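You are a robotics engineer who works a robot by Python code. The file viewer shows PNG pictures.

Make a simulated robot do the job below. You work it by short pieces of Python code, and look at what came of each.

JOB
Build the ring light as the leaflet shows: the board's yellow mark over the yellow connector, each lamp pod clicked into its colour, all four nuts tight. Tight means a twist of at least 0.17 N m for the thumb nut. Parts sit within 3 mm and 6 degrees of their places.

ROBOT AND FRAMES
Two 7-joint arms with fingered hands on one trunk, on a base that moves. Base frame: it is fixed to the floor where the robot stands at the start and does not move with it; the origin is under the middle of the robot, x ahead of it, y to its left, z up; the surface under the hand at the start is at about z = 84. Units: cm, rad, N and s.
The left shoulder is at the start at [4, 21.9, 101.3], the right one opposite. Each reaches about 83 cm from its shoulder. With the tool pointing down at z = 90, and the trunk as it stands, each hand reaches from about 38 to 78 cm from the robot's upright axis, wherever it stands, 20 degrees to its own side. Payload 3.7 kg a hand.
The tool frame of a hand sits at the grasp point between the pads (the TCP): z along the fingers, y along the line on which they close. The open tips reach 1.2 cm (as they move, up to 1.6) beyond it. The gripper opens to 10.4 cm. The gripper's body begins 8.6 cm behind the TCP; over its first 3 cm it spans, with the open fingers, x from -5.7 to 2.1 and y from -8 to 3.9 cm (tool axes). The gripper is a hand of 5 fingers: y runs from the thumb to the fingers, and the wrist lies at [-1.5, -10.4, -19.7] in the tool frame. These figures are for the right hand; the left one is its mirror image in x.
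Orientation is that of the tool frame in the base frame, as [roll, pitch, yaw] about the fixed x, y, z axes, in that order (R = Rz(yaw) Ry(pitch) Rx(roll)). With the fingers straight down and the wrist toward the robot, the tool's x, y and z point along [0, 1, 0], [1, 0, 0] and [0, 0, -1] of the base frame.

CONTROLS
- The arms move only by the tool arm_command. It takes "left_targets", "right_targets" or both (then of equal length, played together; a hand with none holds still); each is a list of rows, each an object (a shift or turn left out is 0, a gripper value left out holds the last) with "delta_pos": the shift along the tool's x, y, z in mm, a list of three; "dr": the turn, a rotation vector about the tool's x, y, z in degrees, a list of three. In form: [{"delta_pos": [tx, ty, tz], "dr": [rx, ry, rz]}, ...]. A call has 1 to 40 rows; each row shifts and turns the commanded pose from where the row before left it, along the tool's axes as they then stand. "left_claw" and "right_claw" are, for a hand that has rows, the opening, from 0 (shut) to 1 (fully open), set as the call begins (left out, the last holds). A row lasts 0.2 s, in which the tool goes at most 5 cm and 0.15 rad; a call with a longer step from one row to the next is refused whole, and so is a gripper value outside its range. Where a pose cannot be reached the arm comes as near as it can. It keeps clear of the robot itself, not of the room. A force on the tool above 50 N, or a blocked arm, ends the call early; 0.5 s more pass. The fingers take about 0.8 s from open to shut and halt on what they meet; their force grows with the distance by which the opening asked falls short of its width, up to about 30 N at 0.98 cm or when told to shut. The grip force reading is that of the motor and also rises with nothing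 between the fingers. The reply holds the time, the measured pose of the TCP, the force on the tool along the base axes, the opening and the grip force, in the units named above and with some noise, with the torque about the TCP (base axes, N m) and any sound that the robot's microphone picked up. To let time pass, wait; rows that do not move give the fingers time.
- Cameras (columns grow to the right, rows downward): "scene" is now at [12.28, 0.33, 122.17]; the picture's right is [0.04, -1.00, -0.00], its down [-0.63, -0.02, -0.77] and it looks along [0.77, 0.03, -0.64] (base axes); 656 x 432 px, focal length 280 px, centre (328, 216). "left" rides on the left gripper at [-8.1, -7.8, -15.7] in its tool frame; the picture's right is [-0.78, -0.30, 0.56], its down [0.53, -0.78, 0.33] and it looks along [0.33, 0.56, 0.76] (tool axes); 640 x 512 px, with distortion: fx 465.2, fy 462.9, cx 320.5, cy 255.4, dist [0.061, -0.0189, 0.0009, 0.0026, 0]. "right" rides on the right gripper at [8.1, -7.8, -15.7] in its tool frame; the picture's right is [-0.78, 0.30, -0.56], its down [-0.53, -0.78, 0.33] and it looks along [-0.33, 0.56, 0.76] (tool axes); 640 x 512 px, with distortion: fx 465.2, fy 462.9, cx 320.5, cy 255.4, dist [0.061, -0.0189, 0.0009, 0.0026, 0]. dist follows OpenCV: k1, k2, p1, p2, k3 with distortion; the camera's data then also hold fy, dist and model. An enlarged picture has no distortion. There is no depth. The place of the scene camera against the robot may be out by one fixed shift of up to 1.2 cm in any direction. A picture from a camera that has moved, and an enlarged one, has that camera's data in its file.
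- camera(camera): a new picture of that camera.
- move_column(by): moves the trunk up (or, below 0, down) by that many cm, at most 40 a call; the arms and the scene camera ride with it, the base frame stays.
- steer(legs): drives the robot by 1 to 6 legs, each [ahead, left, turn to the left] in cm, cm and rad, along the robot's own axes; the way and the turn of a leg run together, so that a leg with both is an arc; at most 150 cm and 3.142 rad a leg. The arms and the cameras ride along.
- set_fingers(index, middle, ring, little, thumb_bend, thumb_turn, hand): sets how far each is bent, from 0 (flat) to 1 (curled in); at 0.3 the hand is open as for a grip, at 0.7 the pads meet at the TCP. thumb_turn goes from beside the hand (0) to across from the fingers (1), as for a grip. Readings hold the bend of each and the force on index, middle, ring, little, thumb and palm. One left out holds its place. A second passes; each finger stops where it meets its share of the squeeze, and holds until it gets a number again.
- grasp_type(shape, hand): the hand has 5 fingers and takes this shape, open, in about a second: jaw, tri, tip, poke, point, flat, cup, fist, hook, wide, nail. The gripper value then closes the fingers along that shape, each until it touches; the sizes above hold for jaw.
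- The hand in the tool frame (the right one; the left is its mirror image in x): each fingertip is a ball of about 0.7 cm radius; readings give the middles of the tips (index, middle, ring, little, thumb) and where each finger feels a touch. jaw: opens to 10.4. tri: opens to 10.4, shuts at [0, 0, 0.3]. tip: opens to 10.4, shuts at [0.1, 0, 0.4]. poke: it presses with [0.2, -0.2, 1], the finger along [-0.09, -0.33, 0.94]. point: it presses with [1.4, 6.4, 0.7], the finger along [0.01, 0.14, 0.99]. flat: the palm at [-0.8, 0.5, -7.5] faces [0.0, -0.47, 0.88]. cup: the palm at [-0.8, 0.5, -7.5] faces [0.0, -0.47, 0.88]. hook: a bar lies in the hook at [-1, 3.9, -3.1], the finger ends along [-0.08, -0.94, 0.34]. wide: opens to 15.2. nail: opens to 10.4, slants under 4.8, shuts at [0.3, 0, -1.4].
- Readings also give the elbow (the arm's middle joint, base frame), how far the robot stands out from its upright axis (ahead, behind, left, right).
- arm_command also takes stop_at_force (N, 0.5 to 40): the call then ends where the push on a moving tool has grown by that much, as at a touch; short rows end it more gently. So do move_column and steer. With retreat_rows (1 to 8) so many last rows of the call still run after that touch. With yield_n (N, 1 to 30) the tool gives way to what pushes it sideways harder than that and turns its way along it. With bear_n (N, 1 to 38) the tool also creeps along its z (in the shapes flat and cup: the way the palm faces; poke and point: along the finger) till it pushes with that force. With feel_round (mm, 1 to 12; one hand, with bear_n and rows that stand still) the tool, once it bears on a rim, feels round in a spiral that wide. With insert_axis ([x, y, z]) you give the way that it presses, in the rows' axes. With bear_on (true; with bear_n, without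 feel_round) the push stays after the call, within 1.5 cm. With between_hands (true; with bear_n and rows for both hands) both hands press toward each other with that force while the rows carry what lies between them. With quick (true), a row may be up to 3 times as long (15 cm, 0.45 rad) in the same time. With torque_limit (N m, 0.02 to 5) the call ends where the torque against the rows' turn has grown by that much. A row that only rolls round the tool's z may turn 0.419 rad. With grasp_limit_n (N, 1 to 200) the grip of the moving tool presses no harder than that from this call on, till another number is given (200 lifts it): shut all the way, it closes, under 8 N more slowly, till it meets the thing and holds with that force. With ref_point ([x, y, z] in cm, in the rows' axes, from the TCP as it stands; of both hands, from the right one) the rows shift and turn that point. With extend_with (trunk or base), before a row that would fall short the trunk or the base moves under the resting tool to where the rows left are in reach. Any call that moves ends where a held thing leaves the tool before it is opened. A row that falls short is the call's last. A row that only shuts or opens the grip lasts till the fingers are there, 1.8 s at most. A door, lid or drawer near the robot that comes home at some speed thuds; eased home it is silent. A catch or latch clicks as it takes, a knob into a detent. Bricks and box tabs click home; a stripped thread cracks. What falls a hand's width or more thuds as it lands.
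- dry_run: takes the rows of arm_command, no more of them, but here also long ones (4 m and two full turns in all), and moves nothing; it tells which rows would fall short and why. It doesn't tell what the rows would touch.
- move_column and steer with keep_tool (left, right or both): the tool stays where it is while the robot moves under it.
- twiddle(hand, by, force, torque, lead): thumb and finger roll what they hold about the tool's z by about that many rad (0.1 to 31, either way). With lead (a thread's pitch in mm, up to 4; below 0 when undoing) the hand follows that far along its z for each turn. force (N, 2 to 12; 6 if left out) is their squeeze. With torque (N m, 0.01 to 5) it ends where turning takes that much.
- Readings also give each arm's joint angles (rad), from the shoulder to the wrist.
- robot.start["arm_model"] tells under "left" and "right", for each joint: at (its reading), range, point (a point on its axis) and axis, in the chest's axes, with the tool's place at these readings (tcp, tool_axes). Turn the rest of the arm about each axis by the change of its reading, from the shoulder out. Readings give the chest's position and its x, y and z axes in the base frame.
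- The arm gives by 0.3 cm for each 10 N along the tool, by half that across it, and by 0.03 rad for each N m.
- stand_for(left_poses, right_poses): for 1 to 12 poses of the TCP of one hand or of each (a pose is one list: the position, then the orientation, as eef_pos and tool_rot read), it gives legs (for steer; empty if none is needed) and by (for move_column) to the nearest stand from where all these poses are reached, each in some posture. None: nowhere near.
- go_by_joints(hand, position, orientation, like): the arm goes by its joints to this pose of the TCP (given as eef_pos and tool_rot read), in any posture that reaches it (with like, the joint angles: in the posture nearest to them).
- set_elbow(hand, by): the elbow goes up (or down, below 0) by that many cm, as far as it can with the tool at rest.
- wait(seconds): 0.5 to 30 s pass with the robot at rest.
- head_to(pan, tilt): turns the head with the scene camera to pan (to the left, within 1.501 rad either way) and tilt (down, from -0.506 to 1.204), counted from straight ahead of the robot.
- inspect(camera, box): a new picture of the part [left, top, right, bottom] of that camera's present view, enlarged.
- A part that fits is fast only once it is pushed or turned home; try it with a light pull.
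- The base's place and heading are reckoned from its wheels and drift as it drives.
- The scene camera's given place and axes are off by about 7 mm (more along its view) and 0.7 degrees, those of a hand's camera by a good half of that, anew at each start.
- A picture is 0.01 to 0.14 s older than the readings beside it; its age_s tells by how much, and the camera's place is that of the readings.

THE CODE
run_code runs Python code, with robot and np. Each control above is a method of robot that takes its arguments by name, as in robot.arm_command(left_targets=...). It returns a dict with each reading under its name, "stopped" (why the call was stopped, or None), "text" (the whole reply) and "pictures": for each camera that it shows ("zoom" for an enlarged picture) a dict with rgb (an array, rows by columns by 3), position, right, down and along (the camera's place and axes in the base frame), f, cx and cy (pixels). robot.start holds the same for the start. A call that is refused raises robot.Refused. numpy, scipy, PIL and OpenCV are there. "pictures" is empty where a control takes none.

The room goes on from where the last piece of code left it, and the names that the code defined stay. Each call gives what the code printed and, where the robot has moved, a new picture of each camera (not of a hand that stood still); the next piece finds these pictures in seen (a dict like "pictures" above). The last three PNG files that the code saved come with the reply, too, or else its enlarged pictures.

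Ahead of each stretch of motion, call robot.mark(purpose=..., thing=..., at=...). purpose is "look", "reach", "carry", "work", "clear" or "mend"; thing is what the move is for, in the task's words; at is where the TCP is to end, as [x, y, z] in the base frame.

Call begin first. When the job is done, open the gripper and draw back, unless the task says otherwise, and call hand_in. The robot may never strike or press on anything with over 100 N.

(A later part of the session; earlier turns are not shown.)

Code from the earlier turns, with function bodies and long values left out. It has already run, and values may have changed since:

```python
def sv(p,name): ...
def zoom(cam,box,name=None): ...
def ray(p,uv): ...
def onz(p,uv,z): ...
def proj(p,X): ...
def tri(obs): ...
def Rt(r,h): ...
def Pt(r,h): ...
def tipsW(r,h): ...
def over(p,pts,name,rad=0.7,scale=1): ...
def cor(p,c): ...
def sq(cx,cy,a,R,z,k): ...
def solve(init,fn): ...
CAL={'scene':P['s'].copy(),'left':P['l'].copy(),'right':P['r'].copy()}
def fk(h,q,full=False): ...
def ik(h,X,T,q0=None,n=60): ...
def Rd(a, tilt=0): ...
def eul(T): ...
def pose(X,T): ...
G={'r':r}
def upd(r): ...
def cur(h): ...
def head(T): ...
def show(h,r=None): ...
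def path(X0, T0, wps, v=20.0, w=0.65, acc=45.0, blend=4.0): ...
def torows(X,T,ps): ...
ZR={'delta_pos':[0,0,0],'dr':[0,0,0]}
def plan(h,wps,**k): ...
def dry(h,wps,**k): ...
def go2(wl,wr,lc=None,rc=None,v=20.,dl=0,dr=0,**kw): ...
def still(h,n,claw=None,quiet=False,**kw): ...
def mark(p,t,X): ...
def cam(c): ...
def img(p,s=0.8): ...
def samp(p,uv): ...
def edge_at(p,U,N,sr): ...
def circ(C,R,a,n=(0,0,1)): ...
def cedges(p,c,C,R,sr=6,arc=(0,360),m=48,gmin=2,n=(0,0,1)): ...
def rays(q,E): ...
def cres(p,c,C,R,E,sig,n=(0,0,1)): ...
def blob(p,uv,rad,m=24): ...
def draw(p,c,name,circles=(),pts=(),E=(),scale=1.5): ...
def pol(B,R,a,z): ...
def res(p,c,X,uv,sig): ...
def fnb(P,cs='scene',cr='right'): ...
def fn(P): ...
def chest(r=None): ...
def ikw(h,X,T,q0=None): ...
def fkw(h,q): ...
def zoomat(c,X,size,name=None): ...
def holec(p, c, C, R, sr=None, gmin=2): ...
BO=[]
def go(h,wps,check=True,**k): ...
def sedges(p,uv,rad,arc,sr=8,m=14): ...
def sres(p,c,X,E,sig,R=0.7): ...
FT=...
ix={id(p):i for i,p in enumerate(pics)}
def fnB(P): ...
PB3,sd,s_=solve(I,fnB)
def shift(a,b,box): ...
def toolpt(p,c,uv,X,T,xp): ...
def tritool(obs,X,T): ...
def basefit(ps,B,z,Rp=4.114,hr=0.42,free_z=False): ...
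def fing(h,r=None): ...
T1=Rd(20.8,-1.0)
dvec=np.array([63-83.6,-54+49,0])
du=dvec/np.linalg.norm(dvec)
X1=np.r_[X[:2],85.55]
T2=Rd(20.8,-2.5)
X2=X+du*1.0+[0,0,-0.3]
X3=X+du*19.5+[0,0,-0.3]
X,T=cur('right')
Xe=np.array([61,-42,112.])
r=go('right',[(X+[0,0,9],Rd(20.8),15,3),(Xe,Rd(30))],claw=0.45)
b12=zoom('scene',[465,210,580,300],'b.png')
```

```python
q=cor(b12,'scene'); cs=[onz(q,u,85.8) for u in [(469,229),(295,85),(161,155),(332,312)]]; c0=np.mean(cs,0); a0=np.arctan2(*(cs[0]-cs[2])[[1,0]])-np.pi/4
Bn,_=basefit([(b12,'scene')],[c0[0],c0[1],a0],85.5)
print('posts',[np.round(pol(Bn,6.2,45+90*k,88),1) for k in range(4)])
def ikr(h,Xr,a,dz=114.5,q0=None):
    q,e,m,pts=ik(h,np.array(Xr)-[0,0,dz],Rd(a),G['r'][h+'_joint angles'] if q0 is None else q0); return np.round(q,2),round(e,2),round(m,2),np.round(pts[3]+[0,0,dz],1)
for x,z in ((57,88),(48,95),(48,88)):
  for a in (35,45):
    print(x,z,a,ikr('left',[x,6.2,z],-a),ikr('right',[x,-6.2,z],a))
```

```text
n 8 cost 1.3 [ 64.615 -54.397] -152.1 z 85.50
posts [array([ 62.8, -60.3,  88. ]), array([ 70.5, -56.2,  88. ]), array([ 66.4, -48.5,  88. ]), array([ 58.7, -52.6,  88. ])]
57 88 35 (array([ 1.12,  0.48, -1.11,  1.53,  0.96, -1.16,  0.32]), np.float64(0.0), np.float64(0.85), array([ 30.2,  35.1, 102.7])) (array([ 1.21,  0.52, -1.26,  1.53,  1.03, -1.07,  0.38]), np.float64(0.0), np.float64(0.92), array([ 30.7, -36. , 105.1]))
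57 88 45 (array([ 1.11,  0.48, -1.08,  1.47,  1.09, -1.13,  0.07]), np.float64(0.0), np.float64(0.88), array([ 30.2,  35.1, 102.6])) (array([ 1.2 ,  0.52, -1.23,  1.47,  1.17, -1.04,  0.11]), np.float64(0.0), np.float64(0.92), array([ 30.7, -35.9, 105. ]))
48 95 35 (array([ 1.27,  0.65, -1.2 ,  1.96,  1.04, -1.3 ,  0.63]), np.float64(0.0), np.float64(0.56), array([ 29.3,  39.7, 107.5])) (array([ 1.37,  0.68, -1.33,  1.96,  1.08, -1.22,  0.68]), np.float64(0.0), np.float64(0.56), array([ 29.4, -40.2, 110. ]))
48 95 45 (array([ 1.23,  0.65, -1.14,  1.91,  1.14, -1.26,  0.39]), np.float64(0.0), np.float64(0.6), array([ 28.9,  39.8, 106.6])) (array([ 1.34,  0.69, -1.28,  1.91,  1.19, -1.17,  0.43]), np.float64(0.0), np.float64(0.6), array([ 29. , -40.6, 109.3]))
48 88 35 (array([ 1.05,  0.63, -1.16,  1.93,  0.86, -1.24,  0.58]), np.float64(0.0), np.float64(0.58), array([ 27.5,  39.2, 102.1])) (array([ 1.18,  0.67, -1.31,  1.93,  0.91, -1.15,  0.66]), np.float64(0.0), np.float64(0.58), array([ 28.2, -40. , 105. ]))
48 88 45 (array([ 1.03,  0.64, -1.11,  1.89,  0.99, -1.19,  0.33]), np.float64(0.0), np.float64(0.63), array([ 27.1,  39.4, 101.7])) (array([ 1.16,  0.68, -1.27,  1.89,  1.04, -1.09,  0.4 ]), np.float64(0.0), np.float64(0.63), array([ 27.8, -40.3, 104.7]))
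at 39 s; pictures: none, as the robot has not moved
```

```python
def drive(x,y,th,**k):
    x0,y0,t0=G['r']['robot x, y, heading']; d=np.radians(th)-t0
    c,s=np.cos(t0),np.sin(t0); v=np.array([[c,s],[-s,c]])@[x-x0,y-y0]
    if abs(d)>1e-3: v=np.linalg.solve(np.array([[np.sin(d),-(1-np.cos(d))],[1-np.cos(d),np.sin(d)]])/d,v)
    t=G['r']['time']; r=upd(robot.steer(legs=[[float(v[0]),float(v[1]),float(d)]],**k)); print('drive',r['robot x, y, heading'],'dt %.1f'%(r['time']-t),r['stopped']); return r
mark('reach','base',[56,-44,111])
drive(10,-31,-22)
for h in ('left','right'):
    r=upd(robot.grasp_type(shape='tip',hand=h)); show(h); fing(h)
```

```text
drive [9.86, -30.88, -0.385] dt 2.2 None
t 42.5 left [ 63.51 -32.73 116.85] hd -21.9 z-ax [-0.001  0.002 -1.   ] F [0.8, -0.3, 0.4] M [0.02, -0.01, 0.03] gap 10.34 ff [0.0, 0.1, 0.1, 0.0, 0.1, 0.0] stop None
  tips [[-0.07, 5.83, 0.26], [0.89, -0.34, -4.62], [2.54, -0.67, -5.17], [3.72, -0.91, -5.64], [0.01, -5.85, 0.2]] 
  touch None bend [0.31, 0.92, 0.93, 0.93, 0.3, 0.97] gf 0.2
t 43.4 right [ 36.94 -72.06 111.25] hd 8.1 z-ax [-0.024  0.005 -1.   ] F [0.5, 0.4, -0.4] M [-0.01, 0.03, 0.01] gap 9.32 ff [0.0, 0.0, 0.0, 0.1, 0.0, 0.1] stop None
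  tips [[-0.02, 5.75, 0.2], [-0.88, -0.29, -4.44], [-2.43, -0.81, -4.94], [-3.69, -0.9, -5.86], [0.01, -5.88, 0.2]] 
  touch None bend [0.31, 0.91, 0.92, 0.94, 0.33, 0.98] gf 0.0
at 43 s; pictures: scene, right, left
```

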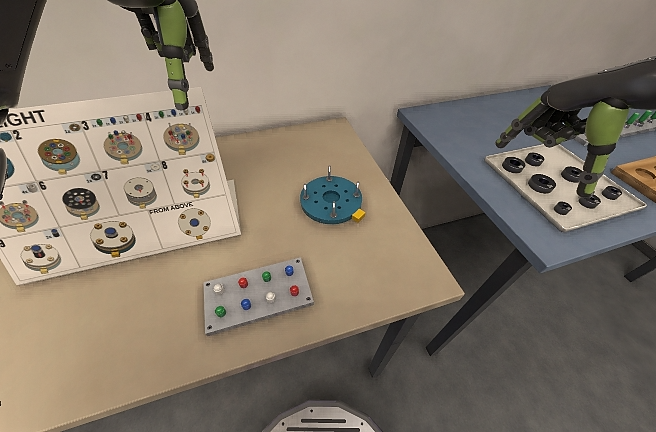

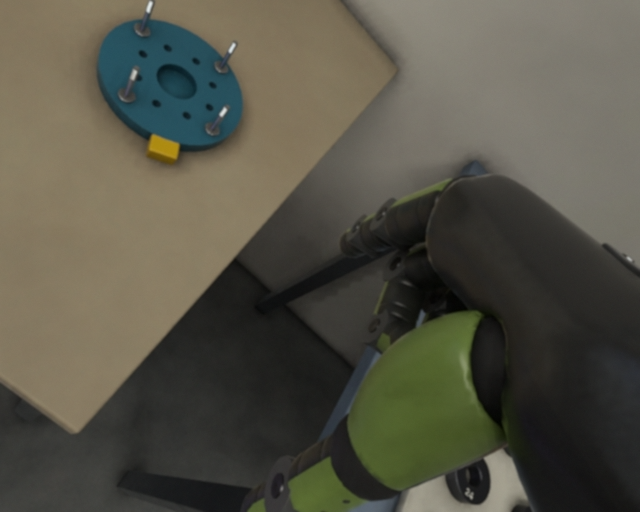

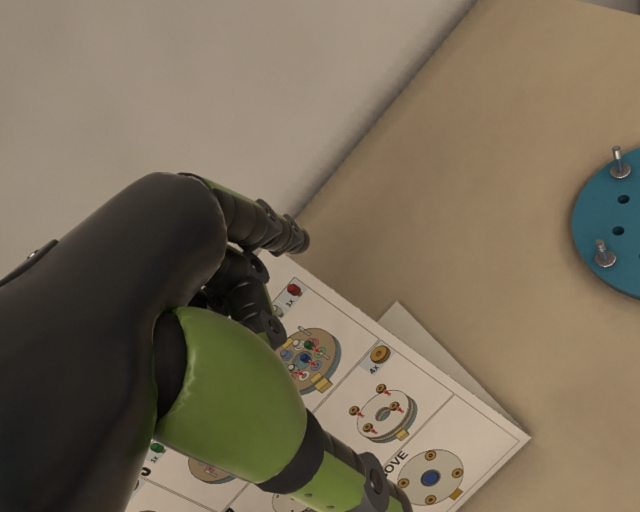

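```python
e1=zoom('scene',[285,160,385,232]); e2=zoom('right',[85,0,255,170]); e3=zoom('left',[540,130,640,310])
Bn,_=basefit([(e1,'scene')],Bn,85.5); Br,_=basefit([(e2,'right')],Bn,85.5); Bl,_=basefit([(e3,'left')],Bn,85.5)
pL=pol(Bn,6.2,225,0); pR=pol(Bn,6.2,45,0); hd0=np.degrees(Bn[2])+225-90-360*round((np.degrees(Bn[2])+135)/360); print(pL,pR,hd0)
wl=[(np.array([63.5,-40,110.]),Rd(-45)),(pL+[0,0,93],Rd(hd0-45))]
wr=[(np.array([52,-64,104.]),Rd(18)),(pR+[0,0,93],Rd(hd0+45))]
def dry2(wl,wr,v=20.):
    a=plan('left',wl,v=v); b=plan('right',wr,v=v); n=max(len(a),len(b)); a+=[ZR]*(n-len(a)); b+=[ZR]*(n-len(b))
    t=robot.dry_run(left_targets=a,right_targets=b)['text']; print(n,t); return t
t=dry2(wl+[(pL+[0,0,88.2],Rd(hd0-45))],wr+[(pR+[0,0,88.2],Rd(hd0+45))])
```

```text
n 0 cost 0.0 [ 64.615 -54.397] -152.1 z 85.50
n 8 cost 1.6 [ 64.658 -54.222] -152.1 z 85.50
n 1 cost 0.0 [ 64.458 -54.238] -149.7 z 85.50
[ 66.433 -48.469   0.   ] [ 62.796 -60.324   0.   ] -17.05689458428492
12 every row is in reach
left fingertips at the last pose, as now bent (base frame): [[69.0, -53.4, 88.1], [66.9, -47.5, 93.0], [68.1, -46.5, 93.8], [69.1, -45.9, 94.4], [63.4, -43.0, 88.1]]
right fingertips at the last pose, as now bent (base frame): [[68.0, -57.6, 88.0], [62.9, -61.3, 92.9], [63.4, -62.8, 93.7], [63.8, -63.8, 94.4], [57.6, -63.1, 88.0]]
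at 46 s; pictures: scene, 101_zoom.png, 102_zoom.png, 103_zoom.png
```

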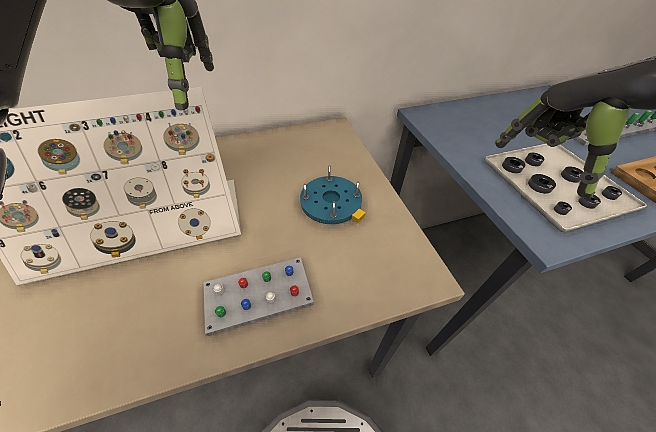

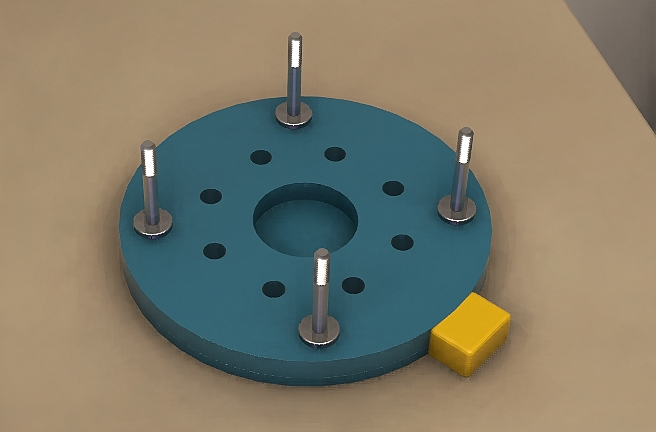

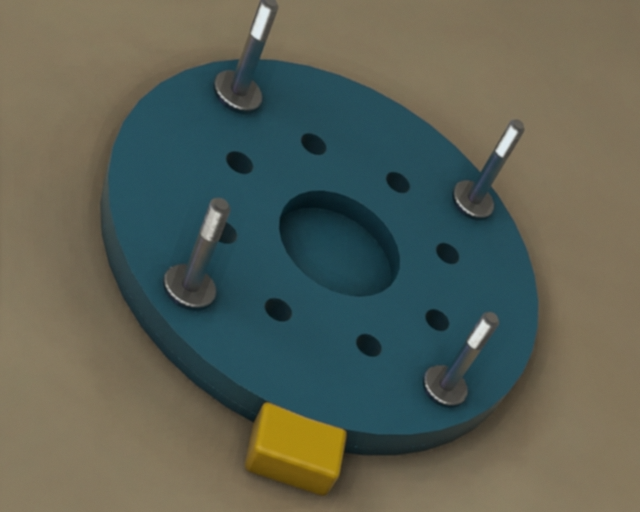

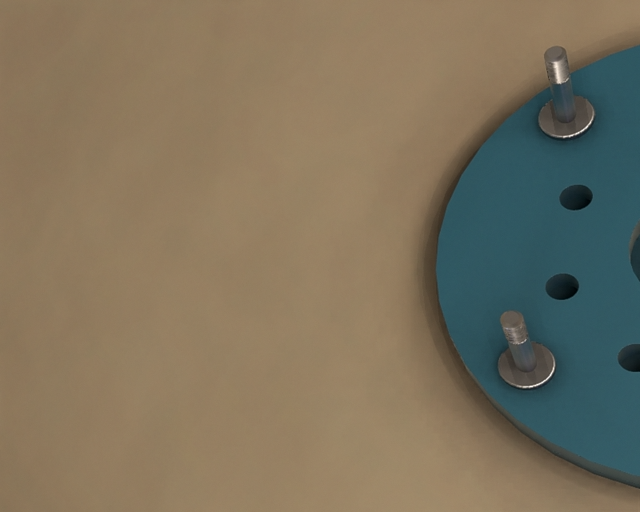

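```python
pL=pol(Br,6.2,225,0); pR=pol(Br,6.2,45,0)
wl=[(np.array([63.5,-40,110.]),Rd(-45)),(pL+[0,0,93.5],Rd(hd0-45))]
wr=[(np.array([52,-64,104.]),Rd(18)),(pR+[0,0,93.5],Rd(hd0+45))]
mark('reach','base',pR+[0,0,93.5])
r=go2(wl,wr,lc=0.22,rc=0.22); fing('left'); fing('right')
e4=zoom('scene',[280,140,385,232],'a.png'); e5=zoom('right',[60,200,450,512],'b.png'); e6=zoom('left',[190,200,580,512],'c.png')
Re=r
```

```text
t 49.3 left [ 66.25 -48.16  93.44] hd -62.2 z-ax [-0.002  0.004 -1.   ] F [0.2, -0.3, 0.7] M [0.02, 0.04, 0.0] gap 2.41 ff [0.0, 0.0, 0.1, 0.0, 0.0, 0.0] stop None
    ["left joints allow a turn about the tool's z of: [1.222, -2.269]", "right joints allow a turn about the tool's z of: [2.443, -1.047]"]
t 49.3 right [ 62.95 -60.02  93.65] hd 27.7 z-ax [ 0.001 -0.001 -1.   ] F [-0.4, -0.2, -0.4] M [-0.01, 0.01, 0.02] gap 2.29 ff [0.0, 0.0, 0.1, 0.1, 0.0, 0.0] stop None
    ["left joints allow a turn about the tool's z of: [1.222, -2.269]", "right joints allow a turn about the tool's z of: [2.443, -1.047]"]
  tips [[-0.1, 1.72, 0.4], [0.88, -0.43, -4.66], [2.5, -0.71, -5.56], [3.72, -0.78, -6.29], [-0.1, -1.99, 0.33]] 
  touch None bend [0.62, 0.93, 0.95, 0.96, 0.61, 1.0] gf 0.1
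  tips [[-0.02, 1.77, 0.44], [-0.86, -0.38, -4.76], [-2.55, -0.66, -5.44], [-3.66, -0.83, -6.25], [0.02, -2.04, 0.28]] 
  touch None bend [0.61, 0.93, 0.95, 0.96, 0.62, 1.0] gf 0.1
at 49 s; pictures: scene, right, left, a.png, b.png, c.png
```

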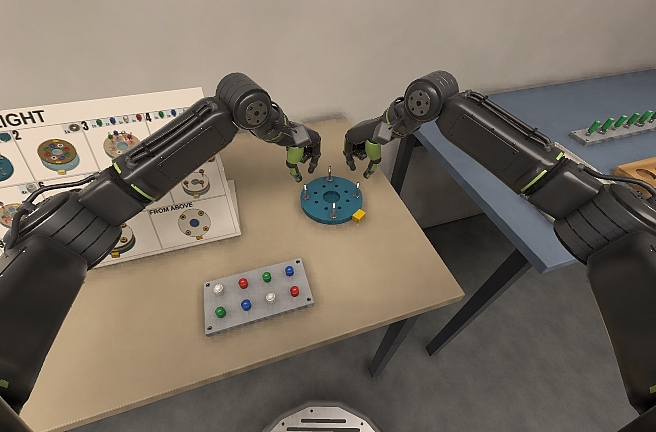

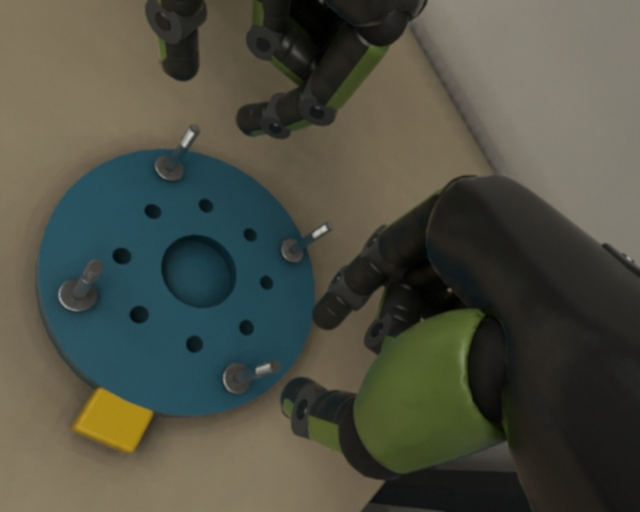

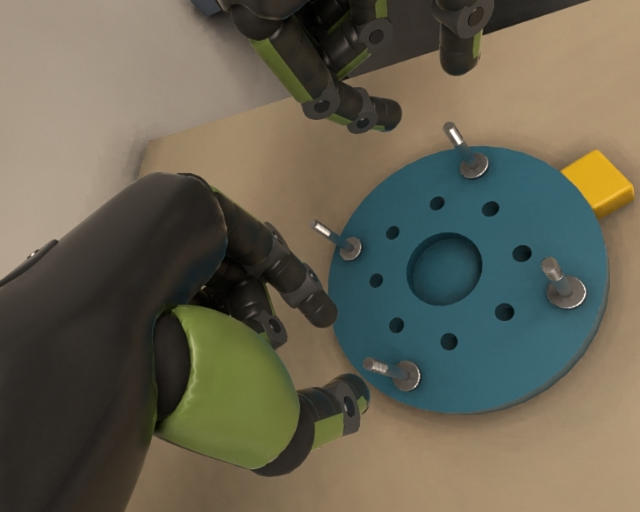

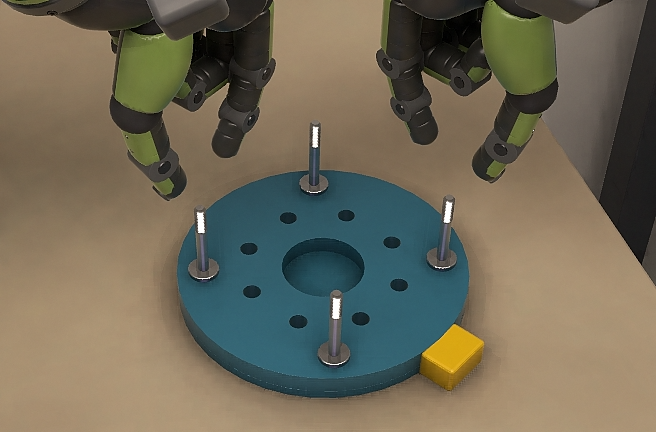

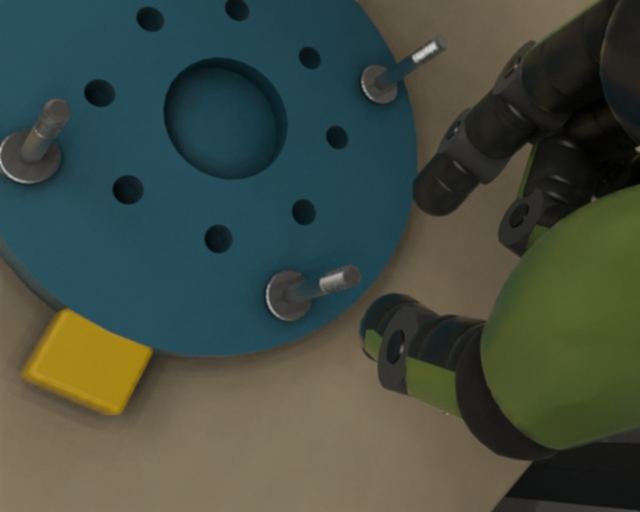

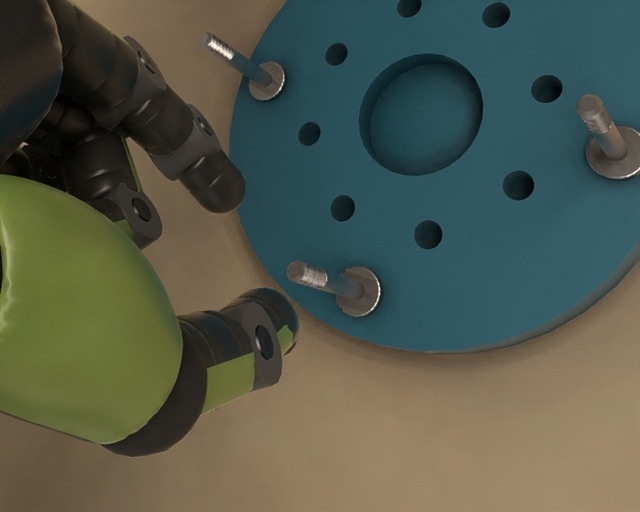

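```python
e7=zoom('right',[130,0,330,160],'a.png'); e8=zoom('left',[310,0,510,160],'b.png')
e9=zoom('right',[20,120,345,440]); e10=zoom('left',[320,115,640,425])
e11=zoom('right',[260,270,400,440],'c.png'); e12=zoom('left',[250,260,400,440])
```

```text
at 49 s; pictures: a.png, b.png, c.png
```

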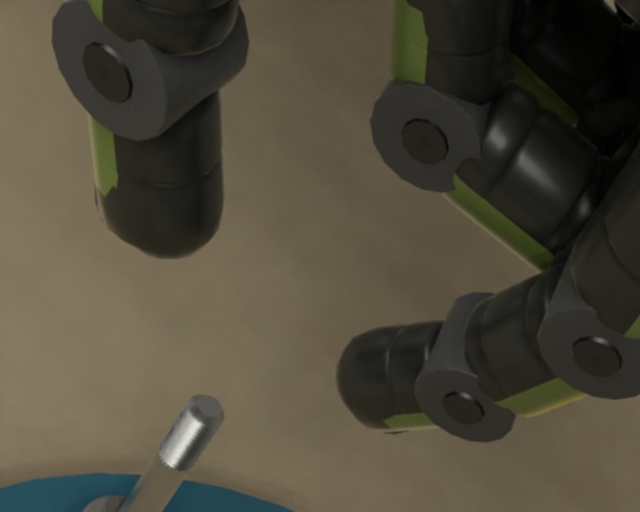

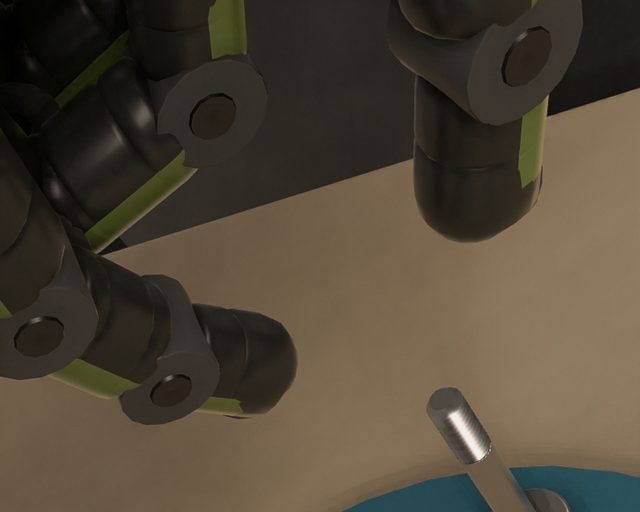

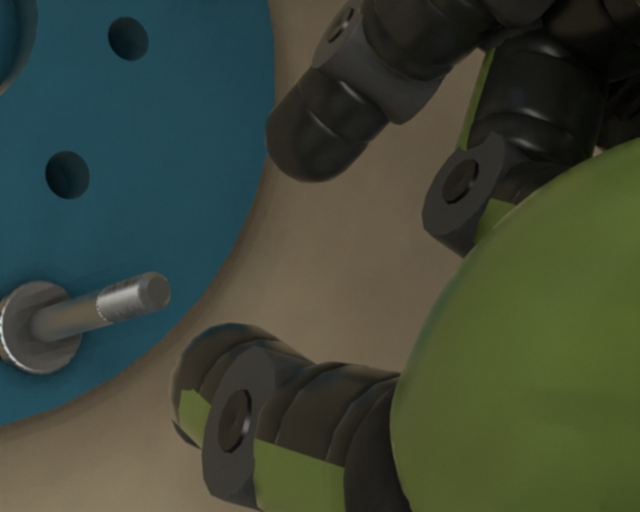

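```python
tL,tR=tipsW(Re,'left'),tipsW(Re,'right')
print([ (np.round(p['position'],2)) for p in (e5,e7,e9,e11)])
FT2=[(e7,'r',tL[4],sedges(e7,(163,196),60,(-10,150),10),'t'),(e7,'r',tL[0],sedges(e7,(388,377),51,(120,270),10),'i'),
     (e8,'l',tR[4],sedges(e8,(476,180),61,(30,185),10),'t'),(e8,'l',tR[0],sedges(e8,(246,362),51,(-85,60),10),'i'),
     (e11,'r',tR[0],sedges(e11,(314,134),48,(45,215),10),'i'),(e11,'r',tR[4],sedges(e11,(232,384),60,(195,300),10),'t'),
     (e6,'l',tL[0],sedges(e6,(217,185),28,(-35,135),7),'i'),(e6,'l',tL[4],sedges(e6,(265,321),34,(235,345),7),'t'),
     (e4,'s',tL[0],sedges(e4,(226,143),14,(20,190),4),'i'),(e4,'s',tR[0],sedges(e4,(424,131),14,(-10,160),4),'i'),(e4,'s',tL[4],sedges(e4,(171,181),15,(-40,40),4),'t'),(e4,'s',tR[4],sedges(e4,(487,165),15,(140,220),4),'t')]
CM={'s':'scene','l':'left','r':'right'}
def holes(p,c,B,z,Rp=4.114,hr=0.42,wide=False):
    o=[]
    for k in range(8):
        a=holec(p,c,pol(B,Rp,22.5+45*k,z),hr)
        if a: o.append((k,a[0]))
    return o
def rough(p,c,uvs,ks,z):
    q=cor(p,c); X=np.array([onz(q,u,z) for u in uvs]); P,_,_=solve(dict(B=[X[:,0].mean(),X[:,1].mean(),Br[2]]),lambda P:[pol(P['B'],6.2,45+90*k,z)-x for k,x in zip(ks,X)]); return P['B']
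BO2=[]
for p,c,key,B0 in [(e1,'s',0,rough(e1,'scene',[(457,209),(294,115),(153,222),(319,330)],range(4),85.8)),(e4,'s',1,rough(e4,'scene',[(441,258),(314,184),(203,269),(334,354)],range(4),85.8)),
                   (e2,'r',2,Br),(e9,'r',3,Br),(e3,'l',4,rough(e3,'left',[(566,117),(526,365)],[1,2],85.8)),(e10,'l',5,rough(e6,'left',[(265,80),(357,291),(613,152)],[1,2,3],85.8))]:
    hs=holes(p,CM[c],B0,85.5); print(key,np.round(B0,2),len(hs)); BO2+=[(p,c,key,k,u) for k,u in hs]
TIP2=[(e7,'r',3,2,(206,408)),(e8,'l',5,0,(444,401)),(e11,'r',3,0,(155,291)),(e6,'l',5,2,(297,272)),(e6,'l',5,3,(590,106)),(e5,'r',3,3,(56,110))]
def fnC(P):
    D=P['d'].reshape(-1,6); D2=P['d2'].reshape(-1,6)
    o=[res(p,P[c]+D[ix[id(p)]],pol(P['B'],P['Rp'],22.5+45*k,P['z']),u,.02) for p,c,k,u in BO]
    o+=[sres(p,P[c],X,E,0.15,P['ri'] if i%4<3 else P['rt']) for i,(p,c,X,E) in enumerate(FT)]
    o+=[res(p,P[c]+D2[key],pol(P['B2'],P['Rp'],22.5+45*k,P['z']),u,.02) for p,c,key,k,u in BO2]
    o+=[res(p,P[c]+D2[key],pol(P['B2'],P['Rb'],45+90*k,P['zt']),u,.03) for p,c,key,k,u in TIP2]
    o+=[sres(p,P[c],X,E,0.12,P['r'+t]) for p,c,X,E,t in FT2]
    return o+[P['s']/[.9,.9,.9,.01,.01,.01],P['r']/[.25,.25,.3,.005,.005,.005],P['l']/[.25,.25,.3,.005,.005,.005],D/[.05,.05,.05,.0012,.0012,.0012],D2/[.05,.05,.05,.0012,.0012,.0012],[(P['ri']-.68)/.03,(P['rt']-.75)/.03]]
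I=dict(PB3); I.update(l=CAL['left'],B2=Br,Rb=6.2,zt=89.9,ri=.68,rt=.75,d2=np.zeros(36))
PC,sd,s_=solve(I,fnC)
for k in PC: print(k,np.round(PC[k],3).reshape(-1,6) if k[0]=='d' else np.round(PC[k],4),'' if k[0]=='d' else np.round(sd[k],3))
print(s_.cost)
for p,c,X,E,t in FT2: e=sres(p,PC[c],X,E,1,PC['r'+t]); print(c,t,np.round(e[::2],2))
```

```text
[array([ 52.13, -56.3 , 109.16]), array([ 52.13, -56.3 , 109.16]), array([ 52.13, -56.3 , 109.16]), array([ 52.13, -56.3 , 109.16])]
0 [ 64.65 -53.85  -2.65] 8
1 [ 64.69 -53.84  -2.65] 8
2 [ 64.66 -54.22  -2.65] 8
3 [ 64.66 -54.22  -2.65] 8
4 [ 64.44 -54.01  -2.66] 3
5 [ 64.61 -53.98  -2.66] 8
B [ 83.616 -48.957   3.511] [0.057 0.044 0.002]
Rp 4.0957 0.006
z 85.6766 0.066
s [ 0.468  0.337 -0.942 -0.004 -0.002 -0.021] [0.11  0.109 0.104 0.002 0.002 0.001]
r [ 0.005 -0.159  0.046  0.006 -0.005 -0.007] [0.035 0.036 0.056 0.001 0.001 0.001]
d [[-0.012  0.003 -0.012  0.     0.    -0.   ]
 [ 0.039  0.013  0.052 -0.     0.001 -0.   ]
 [-0.021  0.052  0.021 -0.001 -0.    -0.   ]
 [-0.052 -0.023 -0.012  0.    -0.001  0.   ]
 [ 0.017 -0.026  0.035  0.     0.    -0.   ]
 [-0.014  0.004 -0.016  0.     0.    -0.   ]] 
l [-0.073 -0.251  0.012 -0.004 -0.004 -0.007] [0.051 0.056 0.067 0.002 0.002 0.002]
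B2 [ 64.483 -54.038  -2.647] [0.055 0.037 0.002]
Rb 6.2152 0.017
zt 90.0532 0.066
ri 0.6816 0.013
rt 0.7701 0.014
d2 [[ 0.004 -0.013 -0.002  0.     0.     0.   ]
 [ 0.004 -0.011 -0.004  0.     0.     0.   ]
 [ 0.002 -0.008 -0.012  0.001 -0.    -0.   ]
 [ 0.025 -0.029 -0.038  0.001 -0.     0.   ]
 [ 0.009  0.035 -0.007 -0.001  0.     0.001]
 [-0.008 -0.023  0.02   0.    -0.     0.   ]] 
48.25074244214815
r t [ 0.1   0.06  0.04  0.02 -0.01 -0.04 -0.  ]
r i [ 0.04 -0.02 -0.03 -0.04 -0.04 -0.04 -0.01]
l t [ 0.12  0.04  0.04  0.03 -0.   -0.01 -0.01]
l i [0.   0.   0.03 0.05 0.08 0.08 0.08]
r i [-0.11 -0.07 -0.01  0.06  0.11  0.12  0.14]
r t [ 0.05  0.06  0.05  0.03  0.01 -0.02 -0.02]
l i [-0.02 -0.05 -0.08 -0.1  -0.07 -0.04 -0.  ]
l t [ 0.08  0.05  0.03 -0.   -0.03 -0.07 -0.07]
s i [ 0.02  0.01 -0.06 -0.08 -0.09 -0.07 -0.05]
s i [-0.1  -0.06 -0.02  0.04  0.08  0.11  0.13]
s t [ 0.06  0.04  0.02  0.02  0.   -0.02 -0.04]
s t [0.07 0.07 0.06 0.06 0.04 0.02 0.01]
at 49 s; pictures: none, as the robot has not moved
```

```python
CAL={'scene':PC['s'].copy(),'left':PC['l'].copy(),'right':PC['r'].copy()}
RP,RB,ZB=PC['Rp'],PC['Rb'],PC['z']
for h,t,i,nm in (('left',tL,0,'i'),('left',tL,4,'t'),('right',tR,0,'i'),('right',tR,4,'t')):
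    ob=[f for f in FT2 if np.allclose(f[2],t[i])]
    Pq,sd,s=solve(dict(X=t[i],R=0.7),lambda P:[sres(p,PC[c],P['X'],E,0.05,P['R']) for p,c,X,E,_ in ob]+[[(P['R']-PC['r'+nm])/0.01]])
    T=Rt(Re,h); print(h,nm,'visual in tool',np.round(T.T@(Pq['X']-Pt(Re,h)),2),'reading',Re[h+'_fingertips'][i],'R %.2f cost %.1f'%(Pq['R'],s.cost))
for h,k in (('left',2),('right',0)):
    X=pol(PC['B2'],RB,45+90*k,PC['zt']); print(h,X,np.round(Rt(Re,h).T@(X-Pt(Re,h)),2))
```

```text
left i visual in tool [-0.1   1.77  0.35] reading [-0.1, 1.72, 0.4] R 0.68 cost 3.9
left t visual in tool [-0.05 -1.95  0.3 ] reading [-0.1, -1.99, 0.33] R 0.77 cost 3.9
right i visual in tool [0.15 1.73 0.39] reading [-0.02, 1.77, 0.44] R 0.69 cost 4.2
right t visual in tool [ 0.06 -2.05  0.32] reading [0.02, -2.04, 0.28] R 0.77 cost 3.2
left [ 66.267 -48.085  90.053] [ 0.05 -0.04  3.39]
right [ 62.699 -59.992  90.053] [ 0.15 -0.21  3.6 ]
at 49 s; pictures: none, as the robot has not moved
```

```python
XL,TL=cur('left'); XR,TR=cur('right')
print('L mid DIP',tritool([(e7,'right',(424,141)),(e6,'left',(141,209))],XL,TL))
print('R mid DIP',tritool([(e8,'left',(212,116)),(e11,'right',(460,181))],XR,TR))
print('R idx DIP',tritool([(e8,'left',(171,389)),(e11,'right',(341,25))],XR,TR))
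print('R idx PIP',toolpt(e8,'left',(39,336),XR,TR,1.2))
print('R thumb IP',tritool([(e8,'left',(527,57)),(e11,'right',(234,420))],XR,TR))
over(cor(e4,'scene'),[XR+TR@np.array(v) for v in [(-1,2.5,-2),(-2.7,2.5,-2.2)]],'a.png',0.9)
zoom('left',[220,0,500,150],'b.png');
```

```text
L mid DIP (array([ 0.178,  0.38 , -3.083]), [0.05, 0.05])
R mid DIP (array([-0.117,  0.23 , -3.126]), [0.05, 0.05])
R idx DIP (array([ 0.957,  2.649, -0.918]), [0.03, 0.03])
R idx PIP [ 1.2    3.407 -3.305]
R thumb IP (array([ 0.95 , -3.094, -1.675]), [0.03, 0.03])
at 49 s; pictures: a.png, b.png
```

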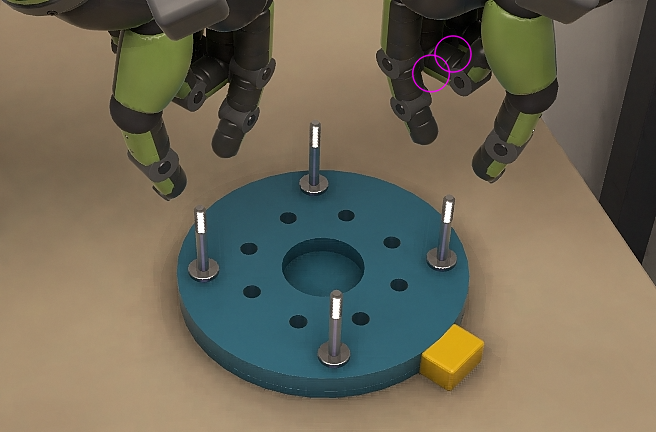

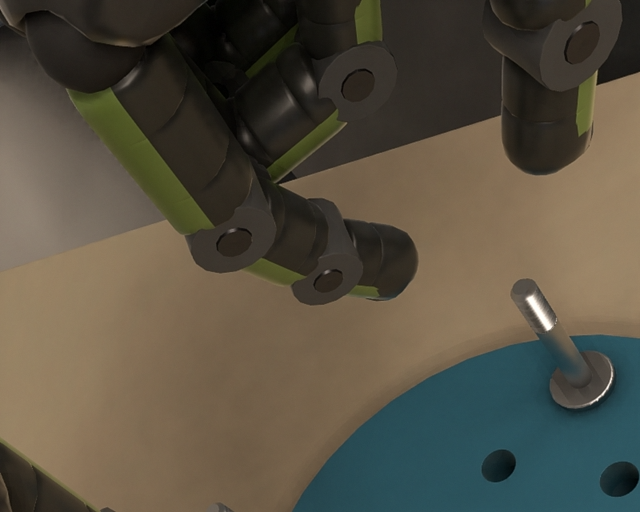

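```python
TL,TR=Rd(hd0-45),Rd(hd0+45)
gL=pol(PC['B2'],RB,225,88.45)-TL@[-0.07,-0.08,0]; gR=pol(PC['B2'],RB,45,88.45)-TR@[0.07,-0.12,0]
mark('reach','base',gR)
r=go2([(gL+[0,0,2],TL,10,1),(gL,TL,5)],[(gR+[0,0,2],TR,10,1),(gR,TR,5)])
print(gL,gR)
r=upd(robot.arm_command(left_targets=[ZR]*4,right_targets=[ZR]*4,left_claw=0.0,right_claw=0.0,grasp_limit_n=200))
for h in ('left','right'): show(h); fing(h)
zoom('left',[250,0,500,400],'a.png'); zoom('right',[140,0,390,400],'b.png');
```

```text
t 50.7 left [ 66.34 -48.24  88.71] hd -62.1 z-ax [ 0.001 -0.008 -1.   ] F [-0.6, -0.6, 0.0] M [-0.01, -0.02, -0.02] gap 2.41 ff [0.1, 0.0, 0.0, 0.0, 0.1, 0.0] stop None
    ["left joints allow a turn about the tool's z of: [1.222, -2.269]", "right joints allow a turn about the tool's z of: [2.443, -0.873]"]
t 50.7 right [ 62.86 -59.9   88.5 ] hd 28.3 z-ax [-0.    -0.001 -1.   ] F [0.3, -0.1, 0.0] M [0.01, 0.02, 0.0] gap 2.29 ff [0.1, 0.0, 0.1, 0.1, 0.0, 0.0] stop None
    ["left joints allow a turn about the tool's z of: [1.222, -2.269]", "right joints allow a turn about the tool's z of: [2.443, -0.873]"]
[ 66.366 -48.123  88.45 ] [ 62.838 -59.998  88.45 ]
t 53.6 left [ 66.17 -48.16  88.6 ] hd -62.1 z-ax [ 0.001 -0.008 -1.   ] F [-1.5, 0.8, -0.7] M [-0.01, 0.0, 0.02] gap 0.0 ff [0.1, 0.0, 0.0, 0.0, 0.0, 0.0] stop stopped in row 4 (left hand): the held thing left the tool; the commanded pose is now the measured one
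    ["left joints allow a turn about the tool's z of: [1.222, -2.269]", "right joints allow a turn about the tool's z of: [2.443, -0.873]", 'stopped in row 4 (left hand): the held thing left the tool; the commanded pose is now the measured one']
  tips [[-0.52, -1.4, -0.55], [0.93, -0.34, -5.05], [2.41, -0.7, -6.02], [3.64, -0.81, -6.48], [0.52, 0.63, -0.27]] 
  touch None bend [0.77, 0.95, 0.98, 0.98, 0.77, 1.0] gf 29.7
t 53.6 right [ 62.85 -59.86  88.54] hd 28.3 z-ax [-0.    -0.001 -1.   ] F [-0.8, 0.1, -0.8] M [0.01, 0.02, 0.02] gap 0.12 ff [0.1, 0.0, 0.1, 0.1, 0.0, 0.0] stop stopped in row 4 (left hand): the held thing left the tool; the commanded pose is now the measured one
    ["left joints allow a turn about the tool's z of: [1.222, -2.269]", "right joints allow a turn about the tool's z of: [2.443, -0.873]", 'stopped in row 4 (left hand): the held thing left the tool; the commanded pose is now the measured one']
  tips [[0.54, -1.37, -0.52], [-0.96, -0.14, -5.18], [-2.36, -0.63, -6.18], [-3.55, -0.66, -6.81], [-0.58, 0.78, -0.47]] 
  touch None bend [0.77, 0.96, 1.0, 1.0, 0.78, 1.0] gf 29.7
at 54 s; pictures: scene, right, left, a.png, b.png
```

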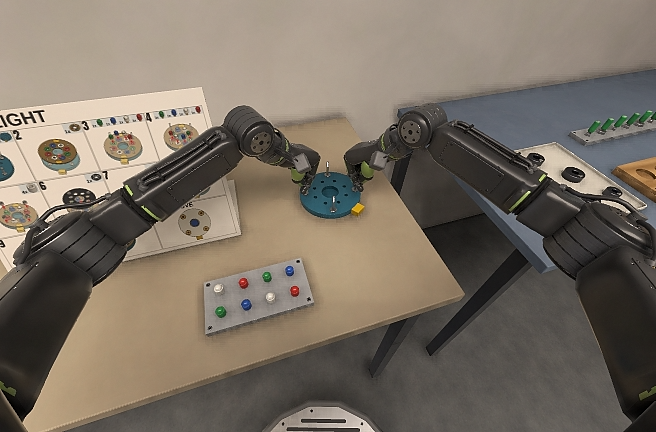

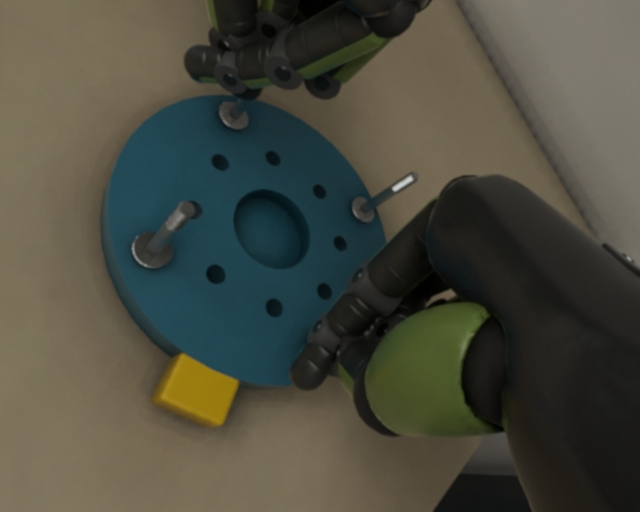

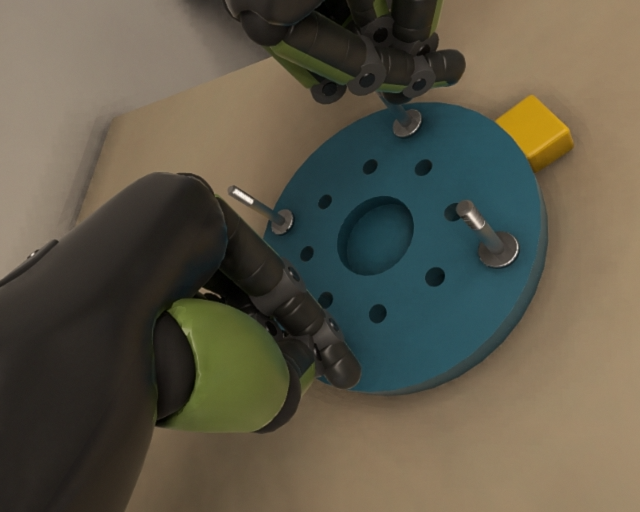

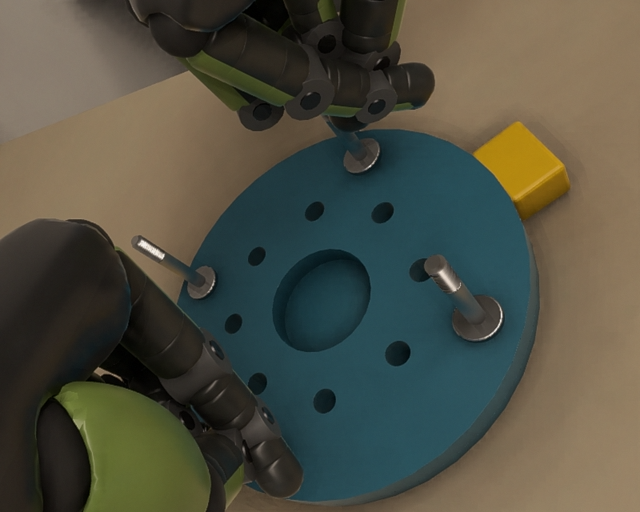

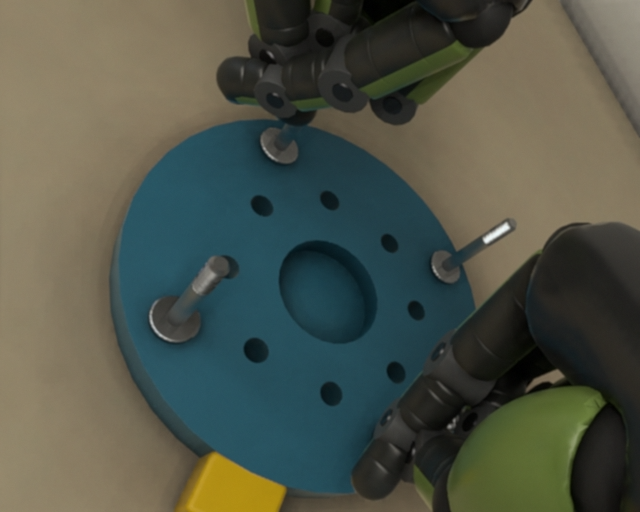

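```python
f1=zoom('right',[100,90,390,400]); f2=zoom('left',[260,95,555,400])
B0=rough(cam('right'),'right',[(363,209),(234,116),(153,251)],[1,2,3],85.95)
Bn,_=basefit([(f1,'right'),(f2,'left')],B0,ZB,Rp=RP,free_z=True)
for h,k in (('left',2),('right',0)):
    X,T=cur(h); print(h,np.round(T.T@(pol(Bn,RB,45+90*k,90.05)-X),2))
```

```text
n 16 cost 2.1 [ 66.306 -54.347] -149.6 z 85.66
left [ 1.42  0.96 -1.45]
right [-1.33  1.42 -1.51]
at 54 s; pictures: 123_zoom.png, 124_zoom.png
```

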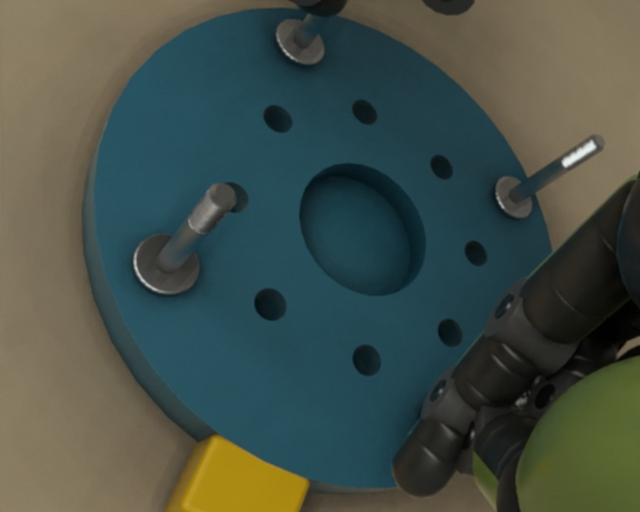

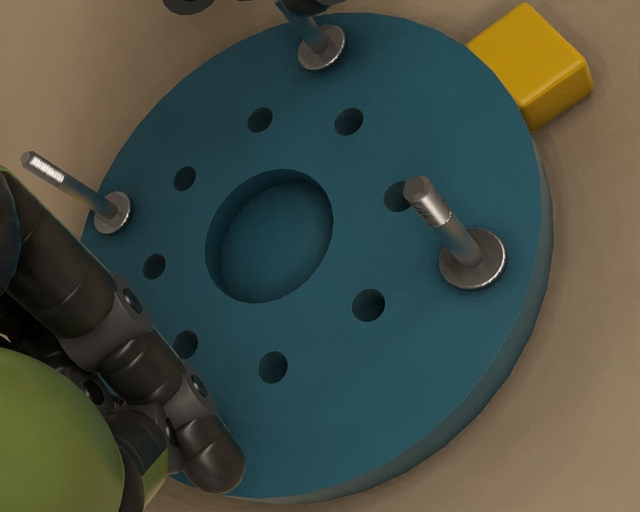

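```python
hd0=np.degrees(Bn[2])+135
TL,TR=Rd(hd0-46),Rd(hd0+44)
gL=pol(Bn,RB,225,88.45)-TL@[-0.07,-0.08,0]; gR=pol(Bn,RB,45,88.45)-TR@[0.07,-0.12,0]
mark('mend','base',gR)
r=go2([(gL,TL,5)],[(gR,TR,5)],lc=0.27,rc=0.27,dl=3,dr=3)
f1=zoom('right',[100,90,390,400],'a.png'); f2=zoom('left',[260,95,555,400],'b.png')
Bn,_=basefit([(f1,'right'),(f2,'left')],Bn,ZB,Rp=RP,free_z=True)
for h,k in (('left',2),('right',0)):
    X,T=cur(h); print(h,np.round(T.T@(pol(Bn,RB,45+90*k,88.1)-X),2)); fing(h)
```

```text
t 56.1 left [ 68.19 -48.55  88.52] hd -61.0 z-ax [ 0.002  0.003 -1.   ] F [-0.3, -0.3, 0.3] M [0.01, 0.03, 0.02] gap 2.95 ff [0.0, 0.1, 0.1, 0.0, 0.0, 0.1] stop None
    ["left joints allow a turn about the tool's z of: [1.047, -2.094]", "right joints allow a turn about the tool's z of: [2.269, -0.698]"]
t 56.1 right [ 64.88 -60.48  88.42] hd 29.1 z-ax [-0.004  0.002 -1.   ] F [0.9, -0.1, -0.2] M [0.0, 0.0, -0.03] gap 2.6 ff [0.0, 0.0, 0.0, 0.0, 0.1, 0.1] stop None
    ["left joints allow a turn about the tool's z of: [1.047, -2.094]", "right joints allow a turn about the tool's z of: [2.269, -0.698]"]
n 16 cost 31.4 [ 66.273 -54.556] -149.6 z 85.65
left [-0.3  -0.17  0.42]
  tips [[-0.04, 2.17, 0.41], [0.92, -0.37, -4.64], [2.53, -0.75, -5.62], [3.75, -0.85, -6.14], [-0.11, -2.22, 0.3]] 
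  touch None bend [0.58, 0.93, 0.95, 0.96, 0.59, 1.0] gf 0.1
right [ 0.01 -0.2   0.32]
  tips [[0.05, 2.1, 0.36], [-0.93, -0.38, -4.68], [-2.45, -0.67, -5.63], [-3.61, -0.87, -6.23], [-0.02, -2.2, 0.26]] 
  touch None bend [0.59, 0.93, 0.95, 0.96, 0.6, 1.0] gf 0.0
at 56 s; pictures: scene, right, left, a.png, b.png
```

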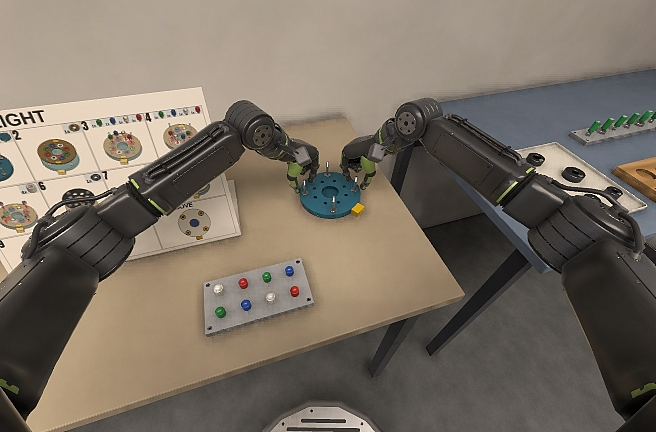

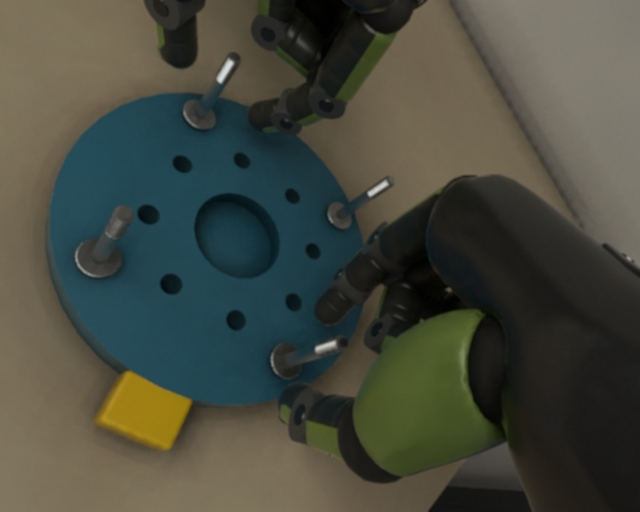

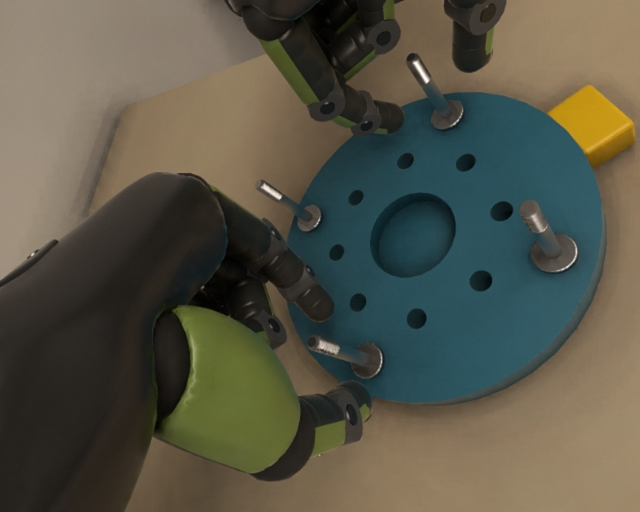

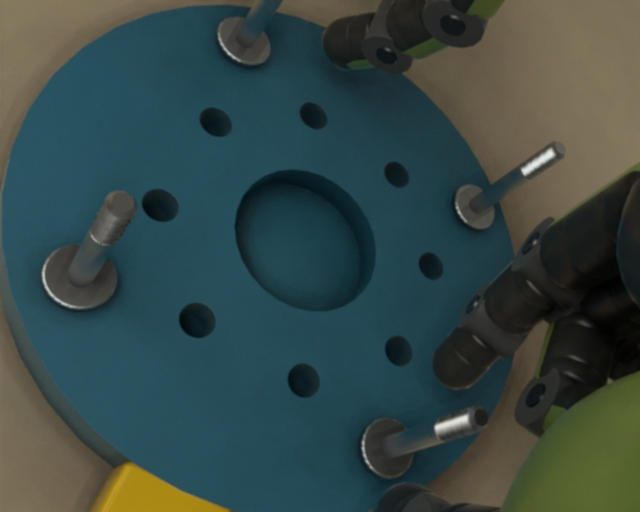

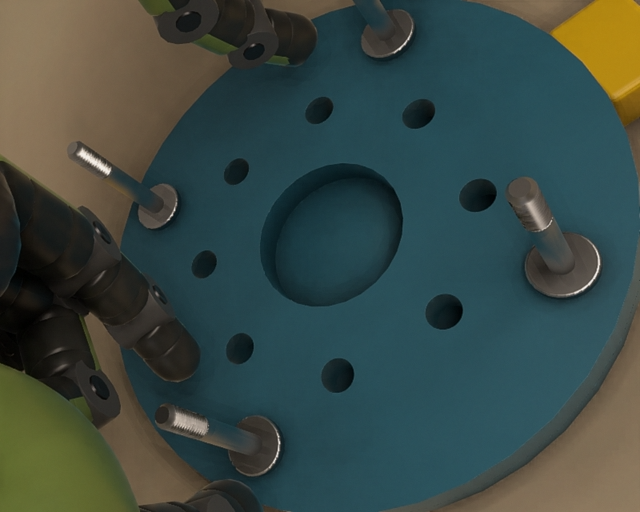

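```python
for h,k,p in (('left',2,f2),('right',0,f1)):
  for fz in (False,True):
    B_,z_=basefit([(p,h)],Bn,ZB,Rp=RP,free_z=fz)
    X,T=cur(h); print(h,np.round(T.T@(pol(B_,RB,45+90*k,88.1+z_-ZB)-X),2))
```

```text
n 8 cost 0.3 [ 66.203 -54.51 ] -149.6 z 85.68
left [-0.34 -0.25  0.42]
n 8 cost 0.3 [ 66.199 -54.506] -149.6 z 85.69
left [-0.34 -0.26  0.41]
n 8 cost 0.1 [ 66.314 -54.576] -149.6 z 85.68
right [-0.03 -0.17  0.32]
n 8 cost 0.0 [ 66.303 -54.579] -149.6 z 85.70
right [-0.03 -0.18  0.3 ]
at 56 s; pictures: none, as the robot has not moved
```

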